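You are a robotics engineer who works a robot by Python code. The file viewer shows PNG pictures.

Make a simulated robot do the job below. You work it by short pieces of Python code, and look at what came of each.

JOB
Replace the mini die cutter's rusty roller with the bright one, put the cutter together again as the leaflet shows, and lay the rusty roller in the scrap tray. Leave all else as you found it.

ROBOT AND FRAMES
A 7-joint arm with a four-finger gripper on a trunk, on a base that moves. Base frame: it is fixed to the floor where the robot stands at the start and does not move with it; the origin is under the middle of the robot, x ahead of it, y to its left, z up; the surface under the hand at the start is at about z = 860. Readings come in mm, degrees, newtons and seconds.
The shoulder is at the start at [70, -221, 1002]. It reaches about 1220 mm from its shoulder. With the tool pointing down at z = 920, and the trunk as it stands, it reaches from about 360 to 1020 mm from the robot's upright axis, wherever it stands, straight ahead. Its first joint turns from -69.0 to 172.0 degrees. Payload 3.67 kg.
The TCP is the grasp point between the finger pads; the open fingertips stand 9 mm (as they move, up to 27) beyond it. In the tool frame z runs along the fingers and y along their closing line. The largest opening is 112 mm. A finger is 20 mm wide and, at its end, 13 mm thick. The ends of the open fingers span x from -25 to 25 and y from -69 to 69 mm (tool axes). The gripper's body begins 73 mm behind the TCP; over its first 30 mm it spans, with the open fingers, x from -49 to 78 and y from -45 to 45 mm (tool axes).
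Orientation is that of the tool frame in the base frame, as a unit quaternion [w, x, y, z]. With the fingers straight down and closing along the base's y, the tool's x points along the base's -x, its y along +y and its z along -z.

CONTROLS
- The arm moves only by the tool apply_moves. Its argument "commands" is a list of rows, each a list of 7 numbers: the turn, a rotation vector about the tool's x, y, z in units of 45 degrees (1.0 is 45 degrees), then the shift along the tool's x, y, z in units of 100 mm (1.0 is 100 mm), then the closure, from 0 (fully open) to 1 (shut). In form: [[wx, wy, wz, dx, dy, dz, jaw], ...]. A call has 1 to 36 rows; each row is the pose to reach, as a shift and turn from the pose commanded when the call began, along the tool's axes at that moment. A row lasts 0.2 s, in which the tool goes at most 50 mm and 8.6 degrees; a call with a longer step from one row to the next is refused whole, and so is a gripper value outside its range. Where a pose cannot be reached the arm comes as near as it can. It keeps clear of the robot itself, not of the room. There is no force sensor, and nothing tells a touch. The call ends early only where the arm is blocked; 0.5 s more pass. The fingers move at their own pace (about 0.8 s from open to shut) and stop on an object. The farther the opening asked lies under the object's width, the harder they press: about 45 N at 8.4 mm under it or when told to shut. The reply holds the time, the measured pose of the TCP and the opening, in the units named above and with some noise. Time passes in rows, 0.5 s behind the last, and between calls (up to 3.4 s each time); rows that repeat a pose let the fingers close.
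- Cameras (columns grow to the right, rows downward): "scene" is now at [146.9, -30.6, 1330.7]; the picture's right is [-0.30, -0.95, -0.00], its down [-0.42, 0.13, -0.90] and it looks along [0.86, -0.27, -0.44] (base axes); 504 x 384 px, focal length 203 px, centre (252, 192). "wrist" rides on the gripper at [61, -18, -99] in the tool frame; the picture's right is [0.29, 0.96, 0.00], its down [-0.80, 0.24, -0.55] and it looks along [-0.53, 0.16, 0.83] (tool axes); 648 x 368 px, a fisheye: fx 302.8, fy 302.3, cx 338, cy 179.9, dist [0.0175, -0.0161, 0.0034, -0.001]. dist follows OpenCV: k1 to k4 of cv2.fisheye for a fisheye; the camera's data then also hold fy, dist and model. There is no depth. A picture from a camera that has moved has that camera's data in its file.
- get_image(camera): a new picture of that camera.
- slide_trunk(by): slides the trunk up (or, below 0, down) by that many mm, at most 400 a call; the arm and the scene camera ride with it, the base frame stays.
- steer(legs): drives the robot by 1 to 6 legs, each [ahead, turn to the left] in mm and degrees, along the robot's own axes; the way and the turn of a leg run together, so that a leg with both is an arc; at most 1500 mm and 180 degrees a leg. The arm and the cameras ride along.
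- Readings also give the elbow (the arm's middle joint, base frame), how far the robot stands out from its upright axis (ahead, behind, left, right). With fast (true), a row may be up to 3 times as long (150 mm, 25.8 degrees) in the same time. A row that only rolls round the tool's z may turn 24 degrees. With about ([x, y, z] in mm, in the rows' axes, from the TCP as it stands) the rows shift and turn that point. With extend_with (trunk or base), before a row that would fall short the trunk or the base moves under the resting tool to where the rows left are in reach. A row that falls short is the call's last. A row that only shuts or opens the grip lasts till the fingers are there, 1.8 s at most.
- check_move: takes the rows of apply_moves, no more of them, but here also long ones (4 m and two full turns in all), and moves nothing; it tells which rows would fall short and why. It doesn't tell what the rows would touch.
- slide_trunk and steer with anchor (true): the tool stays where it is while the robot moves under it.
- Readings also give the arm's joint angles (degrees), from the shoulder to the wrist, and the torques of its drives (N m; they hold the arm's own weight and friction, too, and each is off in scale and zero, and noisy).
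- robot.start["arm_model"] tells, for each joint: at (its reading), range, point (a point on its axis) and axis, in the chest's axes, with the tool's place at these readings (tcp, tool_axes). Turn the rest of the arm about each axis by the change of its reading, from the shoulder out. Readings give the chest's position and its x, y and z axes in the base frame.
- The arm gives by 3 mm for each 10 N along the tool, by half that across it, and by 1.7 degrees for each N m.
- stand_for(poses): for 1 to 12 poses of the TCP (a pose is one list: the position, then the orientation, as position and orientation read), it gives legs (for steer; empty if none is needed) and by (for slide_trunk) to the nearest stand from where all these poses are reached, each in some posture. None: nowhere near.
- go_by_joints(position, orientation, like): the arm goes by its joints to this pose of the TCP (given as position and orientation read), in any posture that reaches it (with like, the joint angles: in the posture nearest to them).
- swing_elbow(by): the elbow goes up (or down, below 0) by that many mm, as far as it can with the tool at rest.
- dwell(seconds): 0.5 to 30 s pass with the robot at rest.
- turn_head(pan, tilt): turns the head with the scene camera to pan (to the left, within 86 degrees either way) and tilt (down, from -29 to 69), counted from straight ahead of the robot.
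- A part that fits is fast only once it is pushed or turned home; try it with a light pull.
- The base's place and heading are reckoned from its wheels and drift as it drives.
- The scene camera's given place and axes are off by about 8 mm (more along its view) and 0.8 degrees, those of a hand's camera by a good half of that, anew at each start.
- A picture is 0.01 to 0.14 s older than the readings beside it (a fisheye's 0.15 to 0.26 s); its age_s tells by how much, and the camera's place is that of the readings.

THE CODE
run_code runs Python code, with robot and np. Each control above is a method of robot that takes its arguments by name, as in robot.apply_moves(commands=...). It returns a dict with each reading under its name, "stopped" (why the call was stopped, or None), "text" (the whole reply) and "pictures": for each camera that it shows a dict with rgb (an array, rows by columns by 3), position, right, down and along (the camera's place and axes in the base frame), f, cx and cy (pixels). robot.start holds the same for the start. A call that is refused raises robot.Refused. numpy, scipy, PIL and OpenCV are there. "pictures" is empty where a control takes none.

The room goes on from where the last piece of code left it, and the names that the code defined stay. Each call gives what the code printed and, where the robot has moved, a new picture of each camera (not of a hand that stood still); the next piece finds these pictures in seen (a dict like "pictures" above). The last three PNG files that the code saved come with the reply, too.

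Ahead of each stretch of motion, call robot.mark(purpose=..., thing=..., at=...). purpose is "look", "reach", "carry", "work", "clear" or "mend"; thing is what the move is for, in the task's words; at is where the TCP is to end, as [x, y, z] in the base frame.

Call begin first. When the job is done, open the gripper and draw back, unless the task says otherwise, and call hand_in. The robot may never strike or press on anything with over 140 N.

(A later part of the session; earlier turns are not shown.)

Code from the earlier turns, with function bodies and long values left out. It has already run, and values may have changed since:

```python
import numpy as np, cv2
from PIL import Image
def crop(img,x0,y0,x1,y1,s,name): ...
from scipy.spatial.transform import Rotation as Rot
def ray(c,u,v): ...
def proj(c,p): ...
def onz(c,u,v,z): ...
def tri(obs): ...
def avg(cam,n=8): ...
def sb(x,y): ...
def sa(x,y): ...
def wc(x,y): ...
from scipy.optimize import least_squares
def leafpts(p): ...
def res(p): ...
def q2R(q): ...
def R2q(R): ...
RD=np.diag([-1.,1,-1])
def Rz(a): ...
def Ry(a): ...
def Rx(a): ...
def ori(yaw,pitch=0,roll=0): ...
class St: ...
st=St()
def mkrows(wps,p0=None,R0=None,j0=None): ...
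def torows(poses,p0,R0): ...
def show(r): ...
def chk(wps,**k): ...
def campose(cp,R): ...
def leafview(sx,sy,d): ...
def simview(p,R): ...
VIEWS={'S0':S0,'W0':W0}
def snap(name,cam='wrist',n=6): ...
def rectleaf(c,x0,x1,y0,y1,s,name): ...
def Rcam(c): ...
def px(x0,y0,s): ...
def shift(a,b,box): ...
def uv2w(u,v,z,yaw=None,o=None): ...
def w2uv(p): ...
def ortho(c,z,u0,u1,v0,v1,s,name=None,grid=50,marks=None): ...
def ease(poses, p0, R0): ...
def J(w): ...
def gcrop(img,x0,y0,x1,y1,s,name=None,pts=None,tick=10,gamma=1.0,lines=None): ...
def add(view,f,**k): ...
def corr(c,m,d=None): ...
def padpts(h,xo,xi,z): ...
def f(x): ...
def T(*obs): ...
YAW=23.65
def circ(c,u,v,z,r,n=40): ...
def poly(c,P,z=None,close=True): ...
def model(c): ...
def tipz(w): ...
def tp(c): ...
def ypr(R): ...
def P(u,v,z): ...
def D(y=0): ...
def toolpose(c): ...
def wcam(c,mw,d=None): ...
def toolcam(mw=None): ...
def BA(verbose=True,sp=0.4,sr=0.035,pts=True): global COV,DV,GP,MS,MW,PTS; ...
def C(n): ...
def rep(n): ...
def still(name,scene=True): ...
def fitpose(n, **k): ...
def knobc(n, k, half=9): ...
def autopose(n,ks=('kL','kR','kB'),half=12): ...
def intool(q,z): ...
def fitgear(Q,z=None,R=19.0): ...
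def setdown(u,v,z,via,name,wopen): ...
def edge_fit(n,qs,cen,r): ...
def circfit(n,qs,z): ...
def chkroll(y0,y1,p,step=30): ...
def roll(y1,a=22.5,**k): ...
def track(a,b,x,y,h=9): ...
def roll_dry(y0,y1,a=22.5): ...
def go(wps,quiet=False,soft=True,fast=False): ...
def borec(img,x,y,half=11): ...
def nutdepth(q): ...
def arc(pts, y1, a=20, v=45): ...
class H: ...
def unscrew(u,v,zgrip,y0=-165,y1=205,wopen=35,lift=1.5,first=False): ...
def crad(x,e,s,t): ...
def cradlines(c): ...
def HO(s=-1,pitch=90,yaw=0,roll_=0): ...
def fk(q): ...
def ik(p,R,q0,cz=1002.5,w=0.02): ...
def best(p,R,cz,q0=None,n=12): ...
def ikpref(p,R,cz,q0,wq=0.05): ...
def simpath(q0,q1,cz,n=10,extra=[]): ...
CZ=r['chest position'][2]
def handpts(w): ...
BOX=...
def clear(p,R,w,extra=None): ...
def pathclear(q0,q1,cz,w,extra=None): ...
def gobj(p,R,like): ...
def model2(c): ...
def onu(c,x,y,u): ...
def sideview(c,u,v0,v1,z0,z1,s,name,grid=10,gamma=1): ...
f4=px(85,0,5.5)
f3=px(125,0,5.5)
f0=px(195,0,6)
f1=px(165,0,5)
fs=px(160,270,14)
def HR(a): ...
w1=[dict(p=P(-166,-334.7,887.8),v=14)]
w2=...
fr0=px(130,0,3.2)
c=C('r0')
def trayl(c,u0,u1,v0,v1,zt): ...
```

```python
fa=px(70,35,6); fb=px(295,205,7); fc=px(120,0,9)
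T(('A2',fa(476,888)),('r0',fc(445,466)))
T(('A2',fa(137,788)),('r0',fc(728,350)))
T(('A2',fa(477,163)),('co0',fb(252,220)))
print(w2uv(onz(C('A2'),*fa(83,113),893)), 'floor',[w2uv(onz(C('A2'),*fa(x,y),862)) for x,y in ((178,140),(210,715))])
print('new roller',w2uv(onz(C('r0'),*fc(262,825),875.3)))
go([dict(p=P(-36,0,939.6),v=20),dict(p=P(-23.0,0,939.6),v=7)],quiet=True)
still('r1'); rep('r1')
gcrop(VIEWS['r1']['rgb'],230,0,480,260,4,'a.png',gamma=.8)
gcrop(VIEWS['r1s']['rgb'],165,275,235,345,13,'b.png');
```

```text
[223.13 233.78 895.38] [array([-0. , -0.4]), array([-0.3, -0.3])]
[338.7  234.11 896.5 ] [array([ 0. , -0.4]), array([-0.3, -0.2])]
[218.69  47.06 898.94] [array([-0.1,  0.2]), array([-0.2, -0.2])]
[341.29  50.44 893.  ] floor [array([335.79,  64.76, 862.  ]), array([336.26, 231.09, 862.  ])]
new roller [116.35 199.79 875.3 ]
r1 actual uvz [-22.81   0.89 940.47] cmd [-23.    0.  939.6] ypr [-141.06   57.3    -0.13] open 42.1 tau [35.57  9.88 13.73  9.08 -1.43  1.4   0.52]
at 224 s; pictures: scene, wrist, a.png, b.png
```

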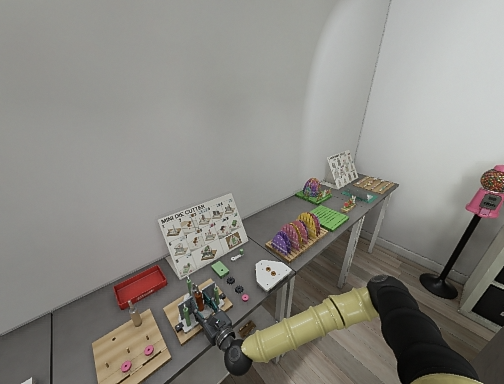

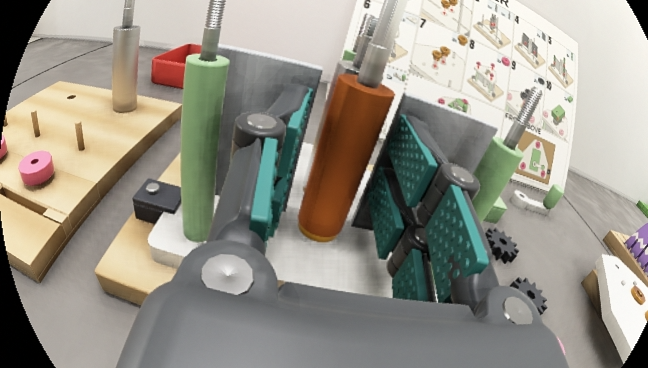

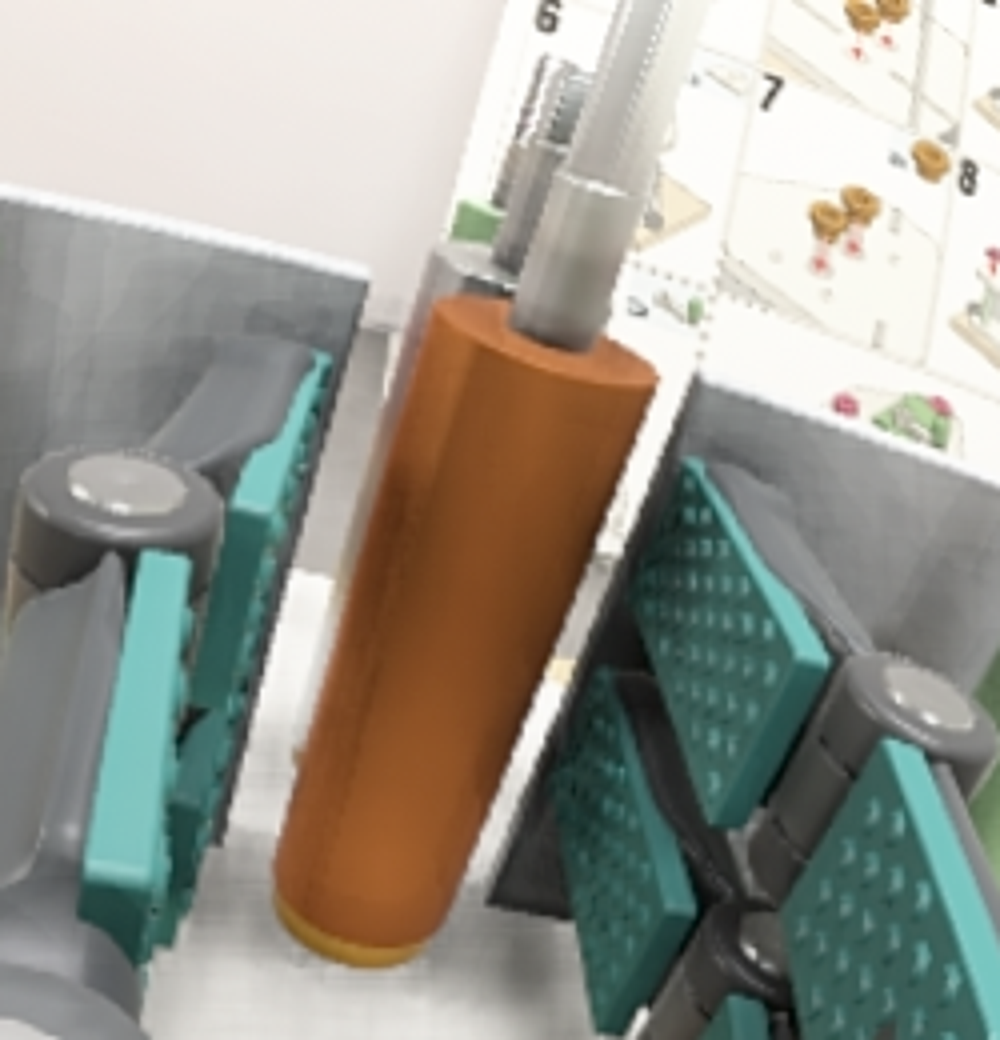

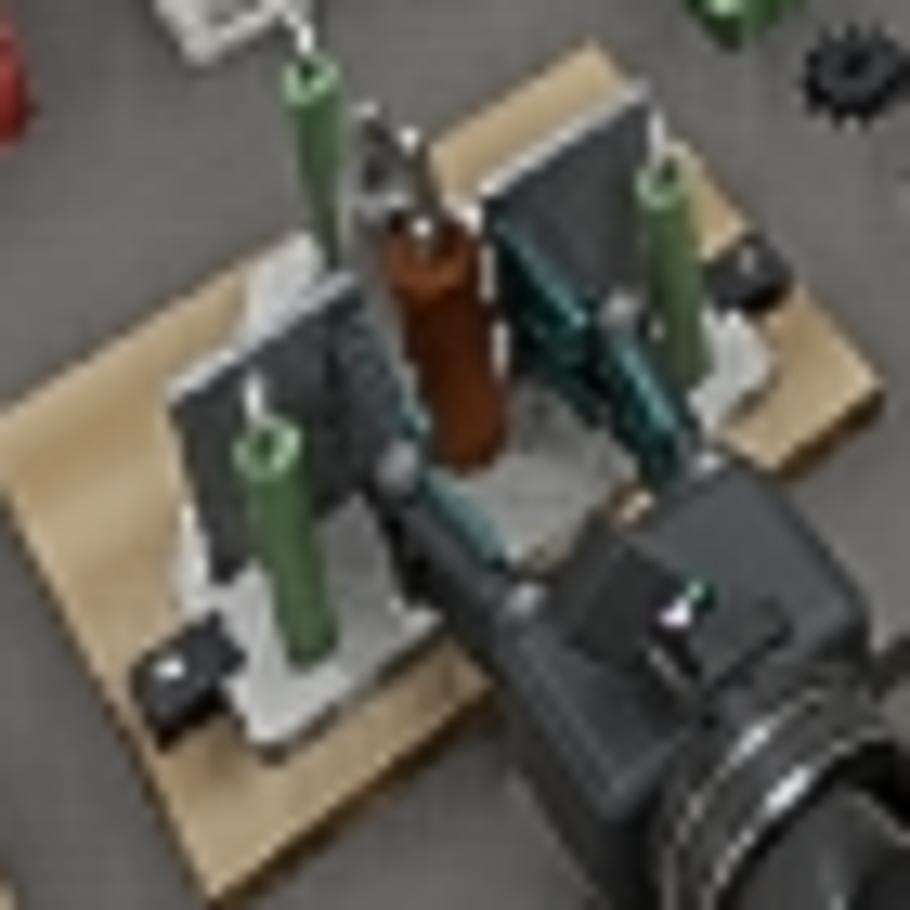

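```python
def cylfit(c,L,Rr,x0,r=None):
    # silhouette points left/right of an upright cylinder -> (u,v,r)
    o=w2uv(c['position'])
    def f(x):
        out=[]
        for sgn,Q in ((1,L),(-1,Rr)):
            for q in Q:
                d=(Rz(-YAW)@ray(c,*q))[:2]; d/=np.linalg.norm(d); e=x[:2]-o[:2]
                out.append(-(d[0]*e[1]-d[1]*e[0])*sgn-(x[2] if r is None else r))
        return np.r_[out,0.01*(x[0]-x0[0]) if r is not None else 5*(x[0]-x0[0])]
    s=least_squares(f,x0); return s.x,s.fun
f1r=px(230,0,4)
print(cylfit(C('r1'),[f1r(432,315),f1r(277,870)],[f1r(657,385),f1r(447,910)],[-0.2,0,12.7]))
go([dict(p=P(-23.0,-0.5,939.6),j=J(15),jnow=True,n=2)])
still('r2'); rep('r2')
robot.mark(purpose='work',thing='rusty roller',at=list(P(-23,-0.5,966)))
go([dict(p=P(-23.2,-0.5,966),v=6)])
still('r3'); rep('r3')
I=np.concatenate([np.array(gcrop(VIEWS[n]['rgb'],260,0,440,260,4,gamma=.8)) for n in ['r2','r3']],1); Image.fromarray(I).save('a.png')
gcrop(VIEWS['r3s']['rgb'],165,270,235,340,13,'b.png');
```

```text
(array([-0.2 ,  0.06, 12.32]), array([ 0.51, -0.51,  0.03, -0.03, -0.  ]))
t 225.0 pos [679.6  -7.8 940.2] err [0.37 1.18 0.6 ] rot err [ 0.18 -0.05 -0.16] open 25.8 stopped None
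   q [58.2, 42.0, 75.6, 118.0, -48.6, 63.5, 109.8] tau [35.38, 10.15, 13.63, 8.72, -1.45, 1.45, 0.5] chest z 1332.0
r2 actual uvz [-22.06   0.36 940.48] cmd [-23.   -0.5 939.6] ypr [-161.42   57.3    -0.13] open 25.8 tau [35.17  9.32 13.7   8.65 -1.47  1.39  0.53]
t 227.0 pos [679.7  -9.  966. ] err [0.65 0.06 0.  ] rot err [-0.05  0.24 -0.32] open 25.8 stopped None
   q [60.0, 42.7, 76.0, 120.6, -45.8, 63.8, 107.8] tau [38.16, 8.63, 15.49, 9.62, -2.32, 1.67, 0.51] chest z 1332.0
r3 actual uvz [-22.58  -0.83 966.22] cmd [-23.2  -0.5 966. ] ypr [152.46  57.29  -0.17] open 25.8 tau [38.31  9.23 16.26  9.77 -2.24  1.63  0.54]
at 227 s; pictures: scene, wrist, a.png, b.png
```

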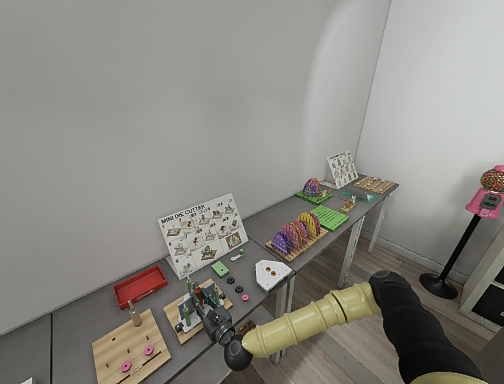

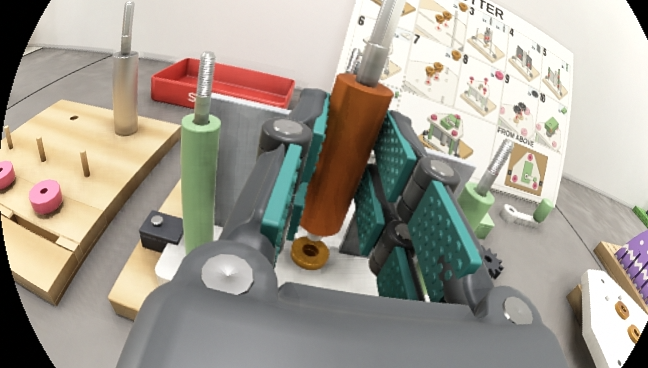

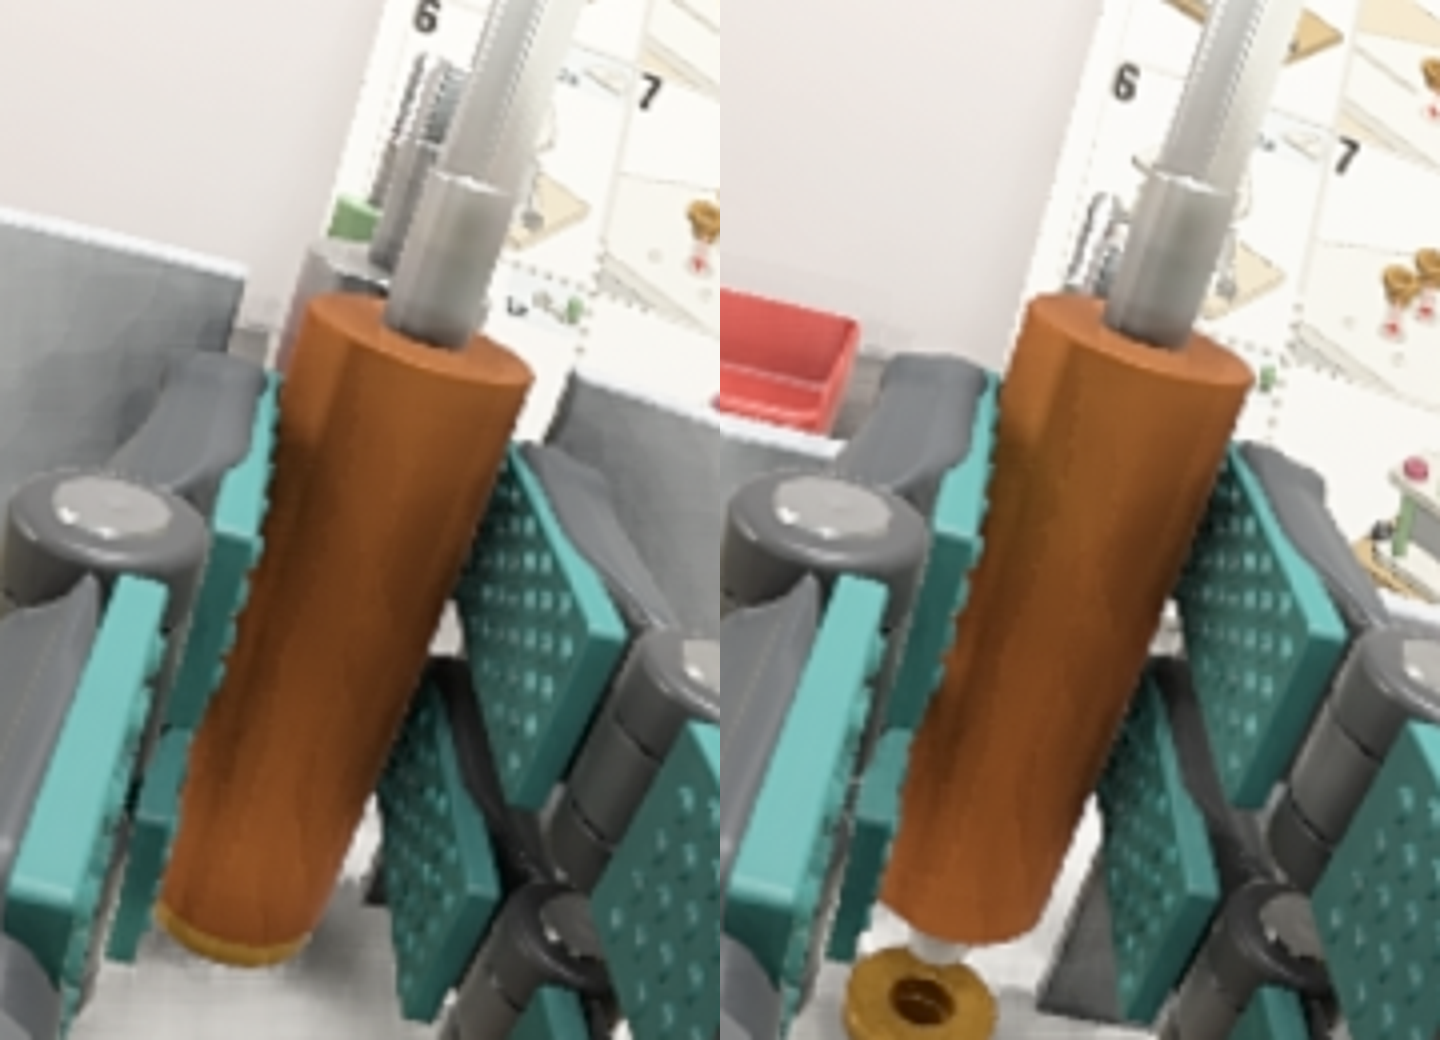

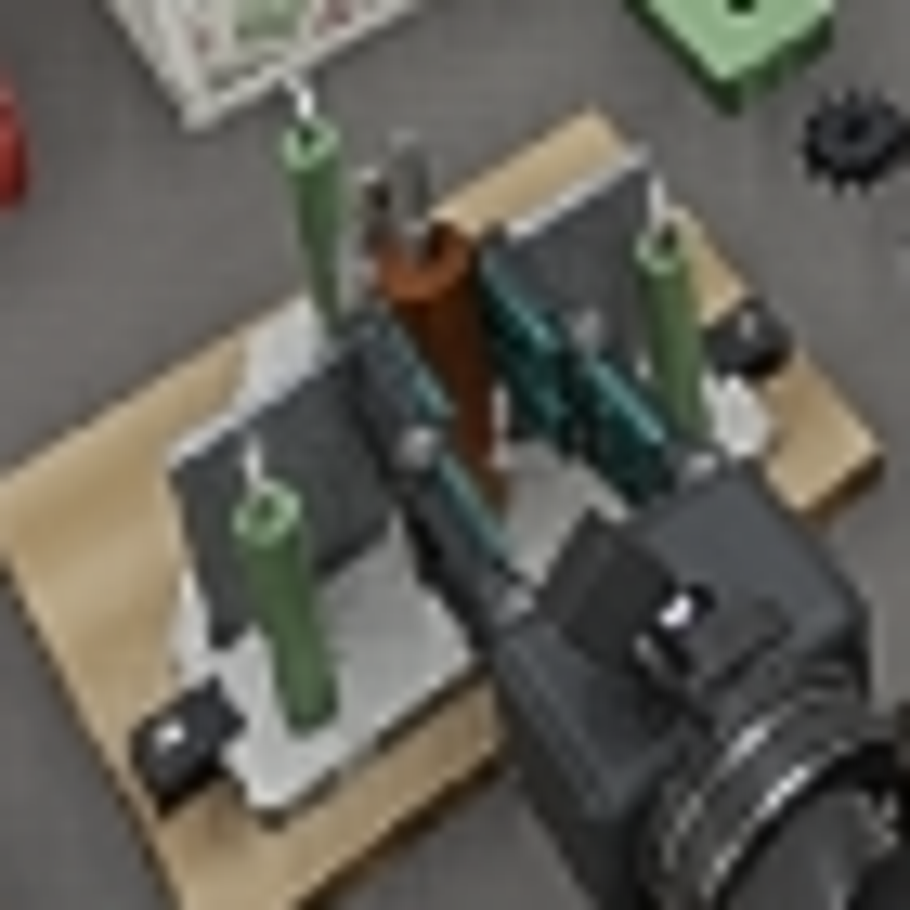

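```python
f3r=px(260,0,4); c=C('r3')
gcrop(c['rgb'],285,215,345,275,16,'a.png',gamma=.7)
print('bush centre',[w2uv(onz(c,*f3r(202,1000),z)) for z in (895,896,897)])
print('stub front bottom',onu(c,*f3r(218,966),-4.2),'body front bottom',onu(c,*f3r(245,944),-13))
ROL=np.array([[x,y,22+z] for x in (-57,-44,0,36,83) for y,z in ((0,0),(13,0),(-13,0),(0,13),(0,-13))],float)
BOX[1]=((28,39),(-6,6),(870,1004)); BOX[2]=((102,130),(186,214),(870,1008)); BOX.append(((221,339),(47,234),(860,897))); BOX.append(((215,365),(-450,0),(860,1140)))
RT=Rz(YAW)@Ry(-10)@Rz(-90)@RD
q0,e=ikpref(P(-30,0,1062),HR(90),CZ,np.array(st.last['joint angles'])); print(q0,e)
for tgt in [(262,127,1000),(240,120,1030)]:
    q1,e=ikpref(P(*tgt),RT,CZ,np.array([110,-10,40,40,-20,-60,110.])); print(q1,e,pathclear(q0,q1,CZ,26,ROL).round())
simpath(q0,q1,CZ,extra=[np.array([-57,0,22.]),np.array([83,0,22.])])
print(ikpref(P(276,127,897),RT,CZ,q1))
```

```text
bush centre [array([  1.66,  -1.81, 895.  ]), array([  0.72,  -1.64, 896.  ]), array([ -0.22,  -1.48, 897.  ])]
stub front bottom [ -4.2   -1.37 908.88] body front bottom [-13.    -2.18 922.67]
[ 64.21  45.78  80.74 129.01 -36.38  64.09 100.3 ] 0.00013029239835304907
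[102.53  -7.06  49.84  60.6  -61.47 -54.11 123.98] 0.00016224277897723644 [ 0. 14.  0.  6.  0.  0. 69.]
[107.33  -5.28  48.26  66.93 -59.26 -52.49 125.5 ] 0.00017898825479013692 [ 0. 14.  0. 34.  2. 21. 63.]
0.0 tcp [ -30.   -0. 1062.] tip [  -3.   -0. 1062.] cam [-134.   22. 1126.] wrist [-251.   -0. 1062.] elbow [-488. -408. 1158.] [array([  -8.,   -0., 1005.]), array([  -8.,   -0., 1145.])]
0.1 tcp [  15.   57. 1053.] tip [  41.   63. 1053.] cam [ -93.   60. 1115.] wrist [-202.   11. 1052.] elbow [-438. -391. 1172.] [array([ 37.,  59., 996.]), array([  35.,   66., 1136.])]
0.2 tcp [  50.  112. 1039.] tip [  74.  123. 1039.] cam [ -55.   97. 1104.] wrist [-152.   22. 1047.] elbow [-391. -370. 1192.] [array([ 71., 114., 982.]), array([  68.,  131., 1121.])]
0.3 tcp [  77.  158. 1022.] tip [  99.  174. 1019.] cam [ -21.  131. 1092.] wrist [-103.   33. 1047.] elbow [-347. -346. 1217.] [array([ 97., 158., 964.]), array([  93.,  189., 1101.])]
0.4 tcp [ 100.  194. 1002.] tip [118. 212. 996.] cam [  10.  159. 1080.] wrist [ -55.   43. 1052.] elbow [-307. -318. 1247.] [array([116., 189., 943.]), array([ 113.,  237., 1075.])]
0.5 tcp [119. 215. 981.] tip [135. 235. 971.] cam [  40.  180. 1070.] wrist [  -7.   53. 1065.] elbow [-271. -286. 1280.] [array([134., 204., 922.]), array([ 129.,  271., 1045.])]
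0.6 tcp [140. 220. 964.] tip [152. 239. 949.] cam [  71.  194. 1064.] wrist [  40.   63. 1084.] elbow [-241. -251. 1316.] [array([152., 200., 907.]), array([ 146.,  288., 1016.])]
0.7 tcp [162. 210. 955.] tip [171. 227. 936.] cam [ 103.  199. 1064.] wrist [  86.   74. 1112.] elbow [-217. -213. 1353.] [array([172., 180., 903.]), array([165., 287., 992.])]
0.8 tcp [187. 187. 960.] tip [194. 199. 937.] cam [ 135.  198. 1073.] wrist [ 129.   86. 1149.] elbow [-198. -172. 1390.] [array([196., 146., 915.]), array([189., 270., 980.])]
0.9 tcp [214. 155. 984.] tip [219. 161. 959.] cam [ 169.  192. 1094.] wrist [ 168.  101. 1194.] elbow [-186. -128. 1427.] [array([221., 105., 950.]), array([215., 241., 983.])]
1.0 tcp [ 240.  120. 1030.] tip [ 245.  120. 1003.] cam [ 201.  184. 1129.] wrist [ 202.  120. 1248.] elbow [-179.  -82. 1463.] [array([ 244.,   63., 1008.]), array([ 244.,  203., 1008.])]
(array([ 89.05,  -7.11,  58.37,  51.43, -75.92, -56.75, 123.66]), np.float64(0.00019578767248218653))
at 227 s; pictures: a.png
```

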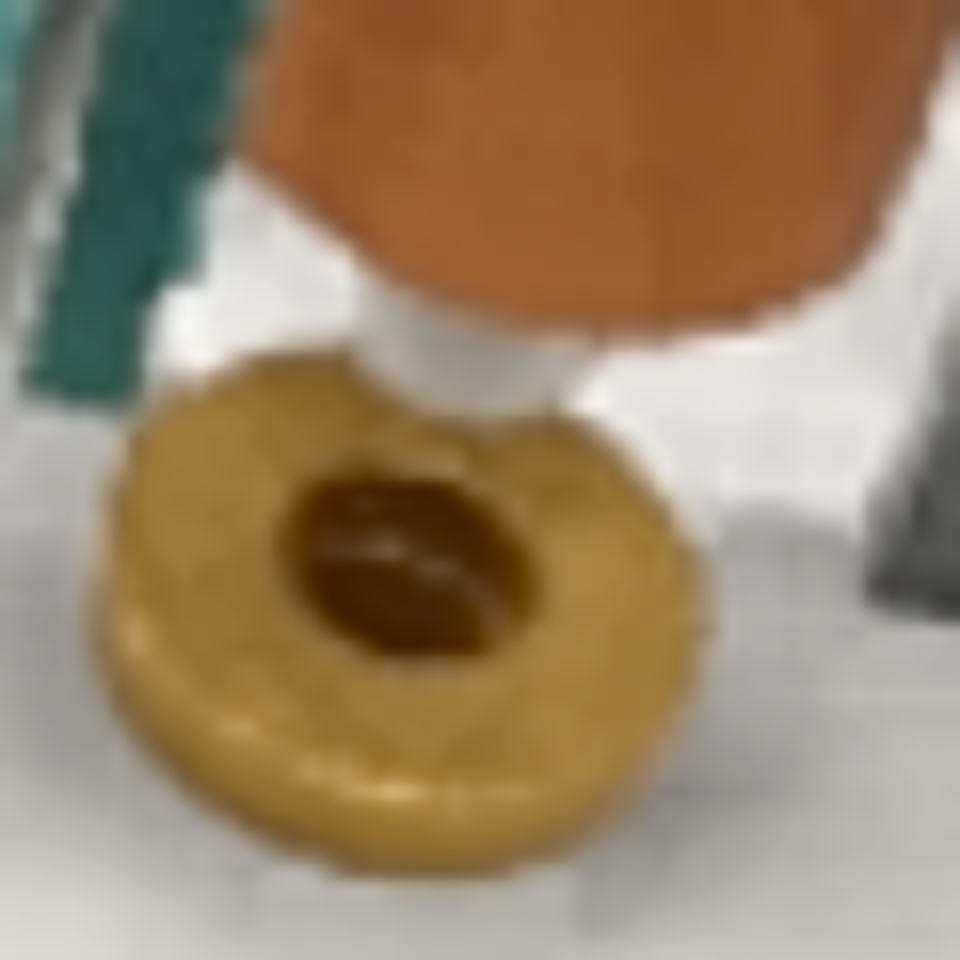

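```python
for z0 in (1090,1110):
    q0,e0=ikpref(P(-20,0,z0),HR(90),CZ,np.array(st.last['joint angles']))
    for tgt in [(120,80,1100),(150,100,1130),(100,60,1080),(200,110,1120)]:
        for yw in (-90,):
            q1,e=ikpref(P(*tgt),RT,CZ,np.array([110,-10,40,40,-20,-60,110.])); print(z0,q0.round(),tgt,q1.round(),round(e0+e,2),pathclear(q0,q1,CZ,26,ROL).round())
```

```text
1090 [ 67.  45.  81. 130. -33.  64.  99.] (120, 80, 1100) [125.   0.  40.  92. -52. -42. 129.] 0.0 [ 17.  32.   4. 119.  82. 153.  80.]
1090 [ 67.  45.  81. 130. -33.  64.  99.] (150, 100, 1130) [124.  -0.  44.  86. -52. -47. 128.] 0.0 [ 30.  32.   0. 136.  99. 144.  65.]
1090 [ 67.  45.  81. 130. -33.  64.  99.] (100, 60, 1080) [126.   1.  36.  95. -51. -37. 129.] 0.0 [  0.  32.   7. 105.  68. 157.  85.]
1090 [ 67.  45.  81. 130. -33.  64.  99.] (200, 110, 1120) [118.  -2.  47.  77. -53. -52. 126.] 0.0 [ 30.  32.   0. 117.  80. 103.  53.]
1110 [ 69.  46.  81. 131. -30.  65.  98.] (120, 80, 1100) [125.   0.  40.  92. -52. -42. 129.] 0.0 [ 18.  51.   7. 126.  89. 156.  80.]
1110 [ 69.  46.  81. 131. -30.  65.  98.] (150, 100, 1130) [124.  -0.  44.  86. -52. -47. 128.] 0.0 [ 50.  51.   0. 143. 106. 148.  65.]
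1110 [ 69.  46.  81. 131. -30.  65.  98.] (100, 60, 1080) [126.   1.  36.  95. -51. -37. 129.] 0.0 [  0.  51.   9. 111.  74. 160.  85.]
1110 [ 69.  46.  81. 131. -30.  65.  98.] (200, 110, 1120) [118.  -2.  47.  77. -53. -52. 126.] 0.0 [ 50.  51.   0. 125.  88. 108.  53.]
at 227 s; pictures: none, as the robot has not moved
```

```python
for z0 in (1110,1130):
    q0,e0=ikpref(P(-20,0,z0),HR(90),CZ,np.array(st.last['joint angles']))
    for tgt in [(120,10,1140),(100,20,1160),(140,40,1170),(70,20,1140),(170,70,1190)]:
        q1,e=ikpref(P(*tgt),RT,CZ,np.array([110,-10,40,40,-20,-60,110.])); print(z0,q0.round(),tgt,q1.round(),round(e0+e,2),pathclear(q0,q1,CZ,26,ROL).round())
chk([dict(p=P(-22,0,1080)),dict(p=P(80,50,1090),R=Rot.from_matrix([HR(90),RT]).mean().as_matrix()),dict(p=P(220,115,1070),R=RT),dict(p=P(276,127,897))])
```

```text
1110 [ 69.  46.  81. 131. -30.  65.  98.] (120, 10, 1140) [128.   5.  38.  92. -48. -44. 121.] 0.0 [ 15.  51.  13. 141. 104. 160.  64.]
1110 [ 69.  46.  81. 131. -30.  65.  98.] (100, 20, 1160) [131.   6.  38.  95. -48. -44. 122.] 0.0 [ 32.  51.  28. 161. 124. 184.  85.]
1110 [ 69.  46.  81. 131. -30.  65.  98.] (140, 40, 1170) [127.   4.  42.  88. -48. -48. 122.] 0.0 [ 46.  51.  15. 161. 124. 163.  48.]
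1110 [ 69.  46.  81. 131. -30.  65.  98.] (70, 20, 1140) [132.   5.  35. 100. -48. -39. 124.] 0.0 [ 23.  51.  47. 153. 116. 200. 114.]
1110 [ 69.  46.  81. 131. -30.  65.  98.] (170, 70, 1190) [125.   2.  45.  82. -49. -53. 122.] 0.0 [ 50.  51.  22. 170. 133. 157.  41.]
1130 [ 71.  46.  82. 132. -28.  65.  98.] (120, 10, 1140) [128.   5.  38.  92. -48. -44. 121.] 0.0 [ 18.  70.  17. 148. 112. 164.  64.]
1130 [ 71.  46.  82. 132. -28.  65.  98.] (100, 20, 1160) [131.   6.  38.  95. -48. -44. 122.] 0.0 [ 37.  70.  33. 168. 131. 189.  85.]
1130 [ 71.  46.  82. 132. -28.  65.  98.] (140, 40, 1170) [127.   4.  42.  88. -48. -48. 122.] 0.0 [ 51.  70.  24. 169. 132. 169.  48.]
1130 [ 71.  46.  82. 132. -28.  65.  98.] (70, 20, 1140) [132.   5.  35. 100. -48. -39. 124.] 0.0 [ 27.  66.  49. 160. 123. 203. 114.]
1130 [ 71.  46.  82. 132. -28.  65.  98.] (170, 70, 1190) [125.   2.  45.  82. -49. -53. 122.] 0.0 [ 70.  70.  32. 179. 142. 164.  42.]
every row is in reach
at 227 s; pictures: scene, wrist
```

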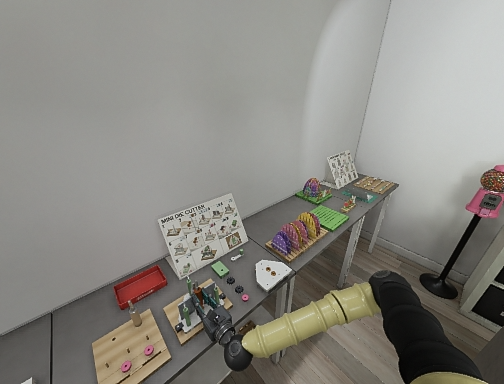

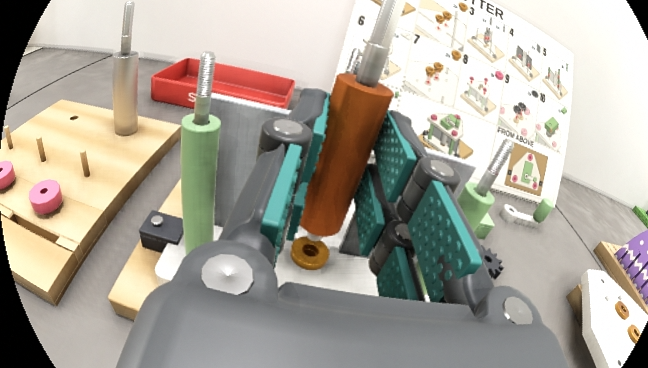

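```python
robot.mark(purpose='carry',thing='rusty roller',at=list(P(276,127,898)))
go([dict(p=P(-30,-0.5,1010),v=25),dict(p=P(-22,0,1132),v=42)])
q0=np.array(st.last['joint angles']); pJ=P(85,25,1160)
q1,e=ikpref(pJ,RT,CZ,np.array([131,6,38,95,-48,-44,122.])); cl=pathclear(q0,q1,CZ,26,ROL); print(q1.round(),cl.round())
assert cl.min()>28
gobj(pJ,RT,q1)
go([dict(p=P(235,112,1040),v=42),dict(p=P(274,127,945),v=32)])
still('r4'); rep('r4')
c=C('r4')
gcrop(c['rgb'],130,0,560,330,3,'a.png',gamma=.8,lines=trayl(c,221,339,47,234,896.5))
gcrop(VIEWS['r4s']['rgb'],100,220,200,330,9,'b.png');
```

```text
t 229.1 pos [ 679.9   -7.1 1131.3] err [-0.05  1.03 -0.7 ] rot err [-0.11  0.14 -0.06] open 25.8 stopped None
   q [71.2, 46.0, 82.0, 132.7, -27.1, 65.7, 97.1] tau [38.72, 6.72, 17.08, 6.3, -2.4, 1.06, 0.54] chest z 1332.2
[130.   9.  41.  98. -53. -45. 127.] [ 47.  73.  49. 179. 142. 206. 100.]
t 235.1 pos [ 766.7   58.3 1159.8] err [-1.23  0.6  -0.2 ] rot err [0.35 0.13 0.21] open 25.8 stopped None
   q [131.6, 6.6, 38.4, 97.7, -48.7, -42.8, 123.9] tau [50.49, 8.54, 10.48, -16.04, -0.14, 1.24, 0.47] chest z 1331.8
t 238.2 pos [900.7 226.6 944.7] err [ 0.56 -0.35 -0.3 ] rot err [0.29 0.03 0.14] open 25.8 stopped None
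   q [101.7, -13.0, 38.2, 55.4, -48.2, -47.8, 117.6] tau [60.64, 8.72, 8.13, -15.36, -0.24, 1.16, 0.51] chest z 1328.7
r4 actual uvz [274.65 126.75 945.02] cmd [274. 127. 945.] ypr [-89.87  10.05   0.19] open 25.8 tau [ 59.47   7.66   8.42 -15.85  -0.19   1.19   0.6 ]
at 239 s; pictures: scene, wrist, a.png, b.png
```

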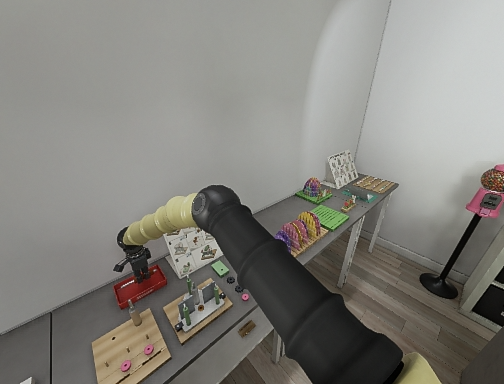

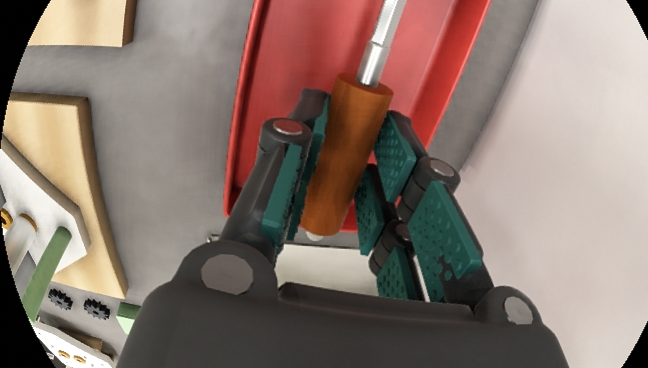

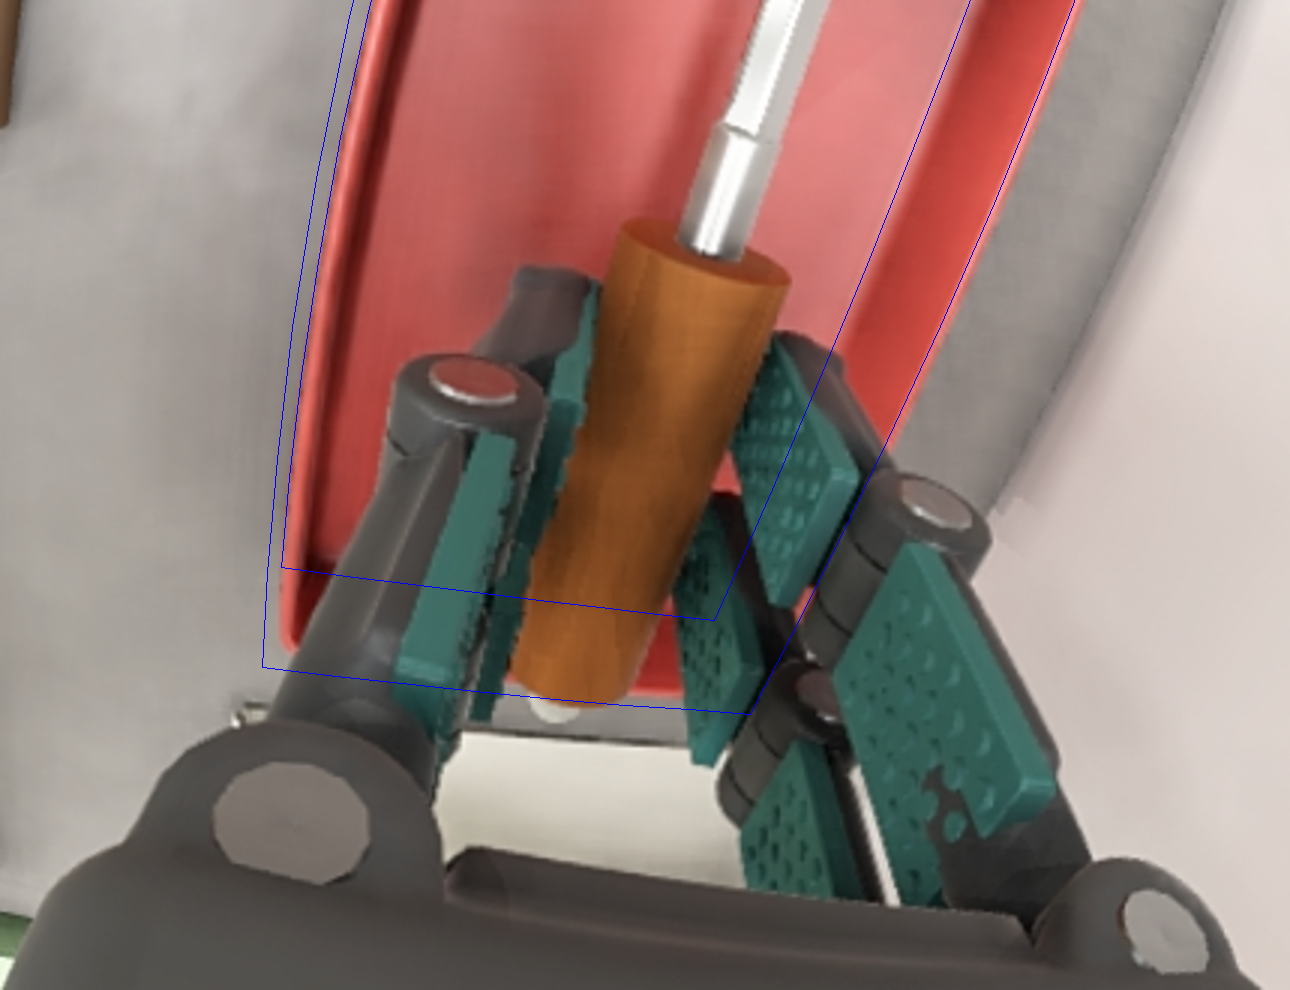

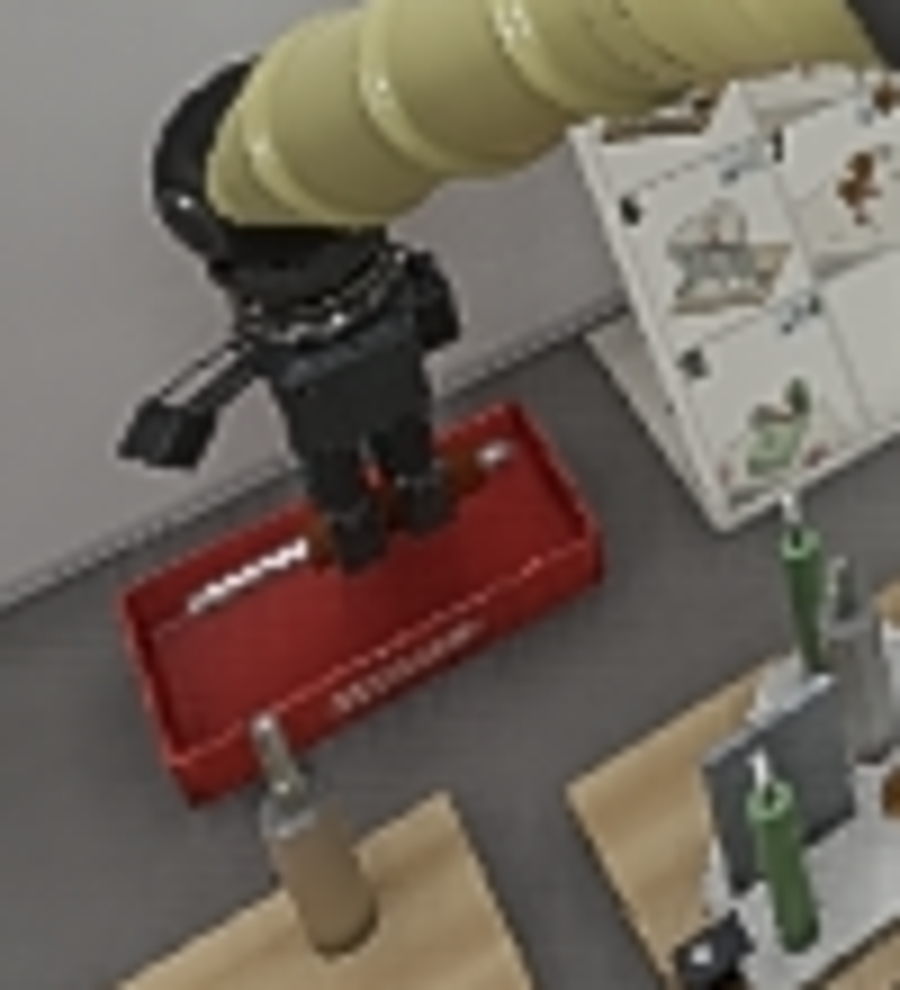

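```python
go([dict(p=P(276,131,910),v=20),dict(p=P(276,131,897.3),v=5)])
robot.mark(purpose='clear',thing='rusty roller',at=list(P(268,131,960)))
go([dict(j=J(40),jnow=True,n=2)],quiet=True); snap('r5')
gcrop(VIEWS['r5']['rgb'],130,0,560,330,2.5,'a.png',gamma=.8)
go([dict(p=P(268,131,960),v=30)],soft=False,quiet=True)
robot.mark(purpose='reach',thing='bright roller',at=list(P(131,200,1012)))
go([dict(p=P(225,140,1050),R=Rz(YAW)@Ry(-5)@Rz(-55)@RD,a=18,v=45),dict(p=P(131,200,1056),R=D(0),a=18,v=40)],fast=True)
st.yaw=0
still('b0'); rep('b0')
gcrop(VIEWS['b0']['rgb'],280,20,420,160,8,'b.png',gamma=1.2)
```

```text
t 240.1 pos [900.2 231.7 899.3] err [-0.17  0.29  2.  ] rot err [ 0.23 -0.07  0.14] open 25.8 stopped None
   q [97.8, -14.6, 36.1, 52.1, -48.0, -46.2, 117.0] tau [57.24, 6.15, 6.72, -13.79, -0.07, 1.2, 0.6] chest z 1328.8
t 244.0 pos [ 740.5  236.  1055.9] err [ 0.63 -0.45 -0.1 ] rot err [ 0.11  0.02 -0.11] open 40.5 stopped None
   q [110.9, -4.3, 54.9, 80.0, -59.1, -60.7, 45.8] tau [52.62, 10.4, 12.96, -10.37, -0.06, 0.87, 0.47] chest z 1331.1
b0 actual uvz [ 131.2   199.76 1056.01] cmd [ 131.  200. 1056.] ypr [0.01 0.14 0.05] open 40.5 tau [ 51.64  10.34  13.15 -11.18   0.02   0.75   0.54]
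at 244 s; pictures: scene, wrist, a.png, b.png
```

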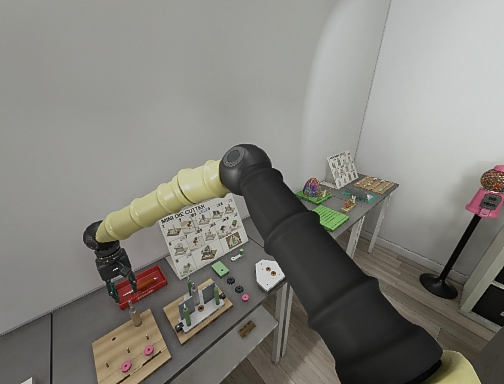

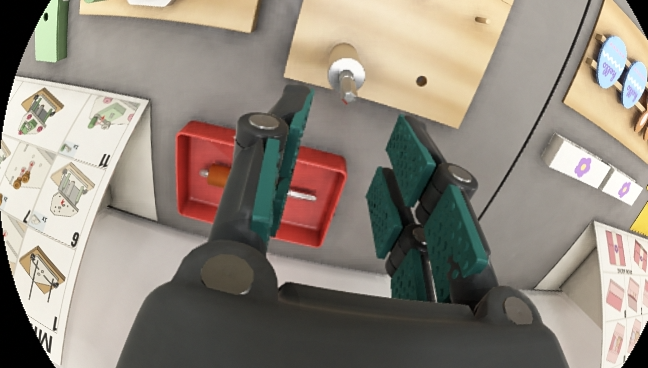

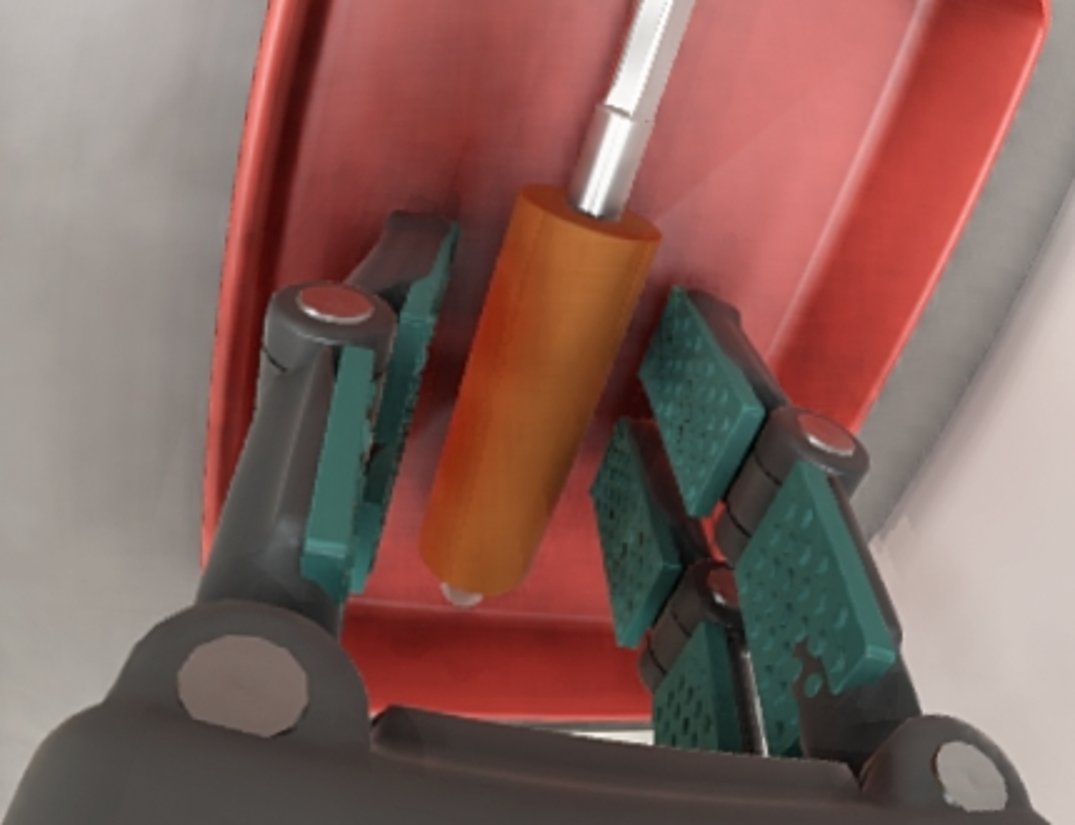

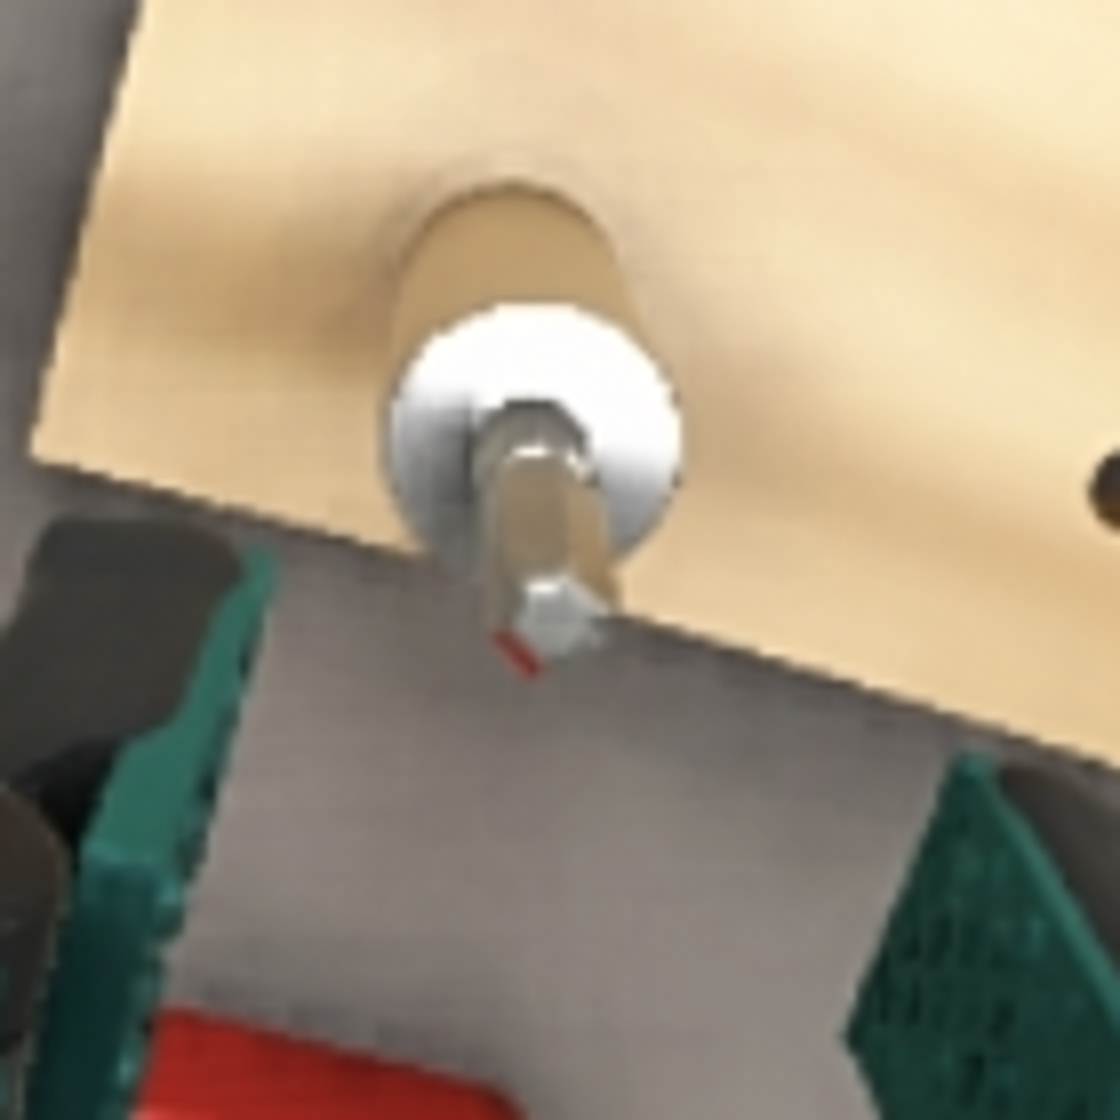

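```python
fb0=px(280,20,8); c=C('b0')
top=[fb0(*q) for q in [(389,432),(410,365),(470,315),(535,302),(610,322),(665,380),(682,440),(668,500),(625,555),(400,495)]]
bot=[fb0(*q) for q in [(405,255),(440,208),(510,182),(570,196),(610,245)]]
for z in (952,954,956): print('top',z,circfit('b0',top,z))
def circfit_r(n,qs,z,r):
    c=C(n); Q=np.array([w2uv(onz(c,*q,z))[:2] for q in qs]); s=least_squares(lambda x:np.hypot(*(Q-x[:2]).T)-r,Q.mean(0)+[8,0]); return s.x,s.fun
print('bot',circfit_r('b0',bot,875.3,12.75))
print('shaft top',[w2uv(onz(c,*fb0(556,620),z)) for z in (1000,1002,1004)])
fr3=px(0,0,1)
gcrop(VIEWS['r3']['rgb'],100,0,155,145,8,'b.png')
ortho(c,1002,105,128,189,212,40,'a.png',grid=5);
```

```text
top 952 [113.56 199.18  12.74]
top 954 [113.11 198.97  12.61]
top 956 [112.66 198.77  12.49]
bot (array([113.36, 198.76]), array([ 0.08, -0.15, -0.04,  0.23, -0.16]))
shaft top [array([ 114.3 ,  199.31, 1000.  ]), array([ 113.71,  199.04, 1002.  ]), array([ 113.11,  198.77, 1004.  ])]
at 244 s; pictures: b.png, a.png
```

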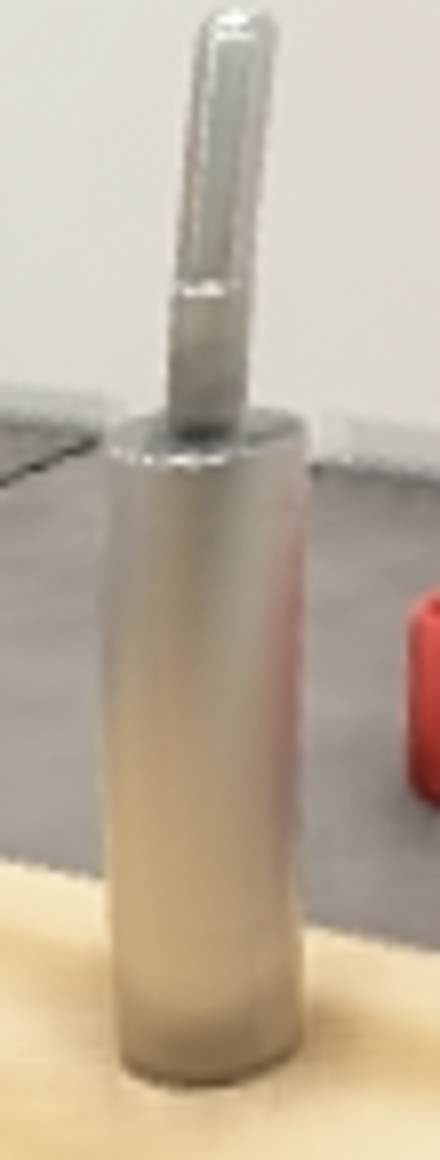

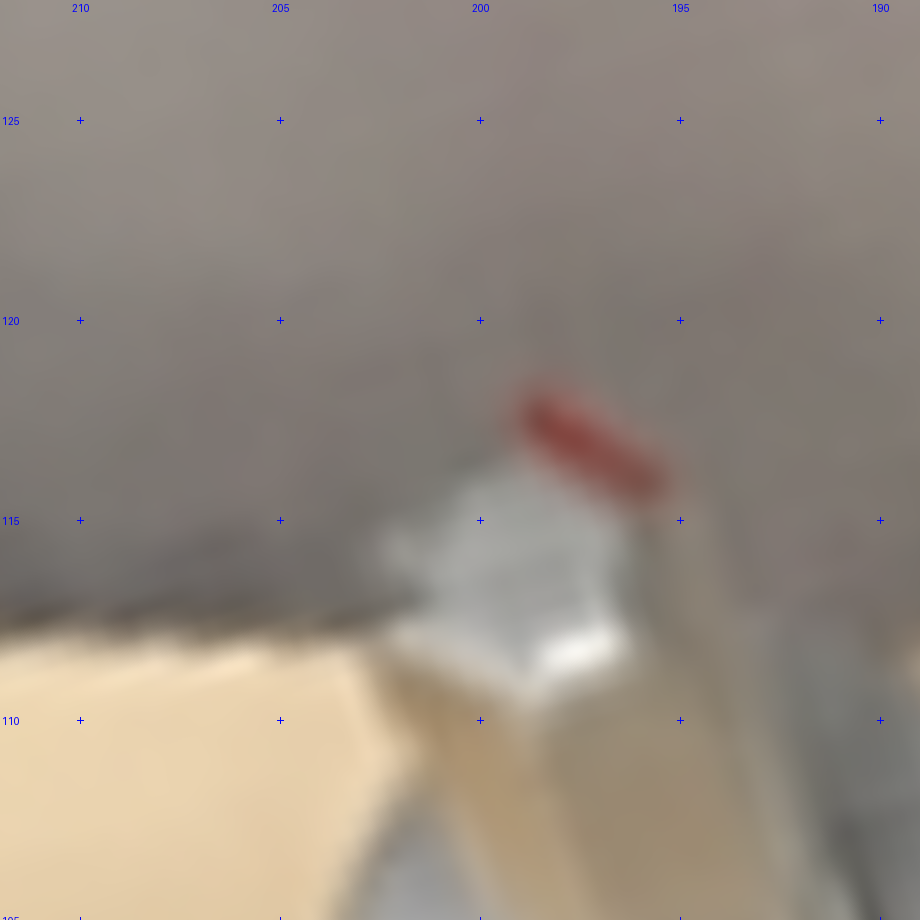

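```python
go([dict(p=P(128.3,199.1,1030),j=J(24),jnow=True,v=18),dict(p=P(128.3,199.1,1012),v=9)])
still('b1'); rep('b1')
gcrop(VIEWS['b1']['rgb'],280,20,420,200,6,'a.png',gamma=1.2)
```

```text
t 245.6 pos [ 738.1  232.7 1012.3] err [ 0.34 -1.85  0.3 ] rot err [ 0. -0.  0.] open 24.3 stopped None
   q [108.3, -5.0, 52.9, 79.9, -60.9, -58.0, 46.6] tau [52.42, 9.62, 12.65, -10.03, -0.1, 0.85, 0.57] chest z 1333.6
b1 actual uvz [ 127.59  197.73 1012.39] cmd [ 128.3  199.1 1012. ] ypr [-0.14  0.14  0.01] open 24.3 tau [52.16 10.42 12.87 -9.78 -0.01  0.86  0.53]
at 246 s; pictures: scene, wrist, a.png
```

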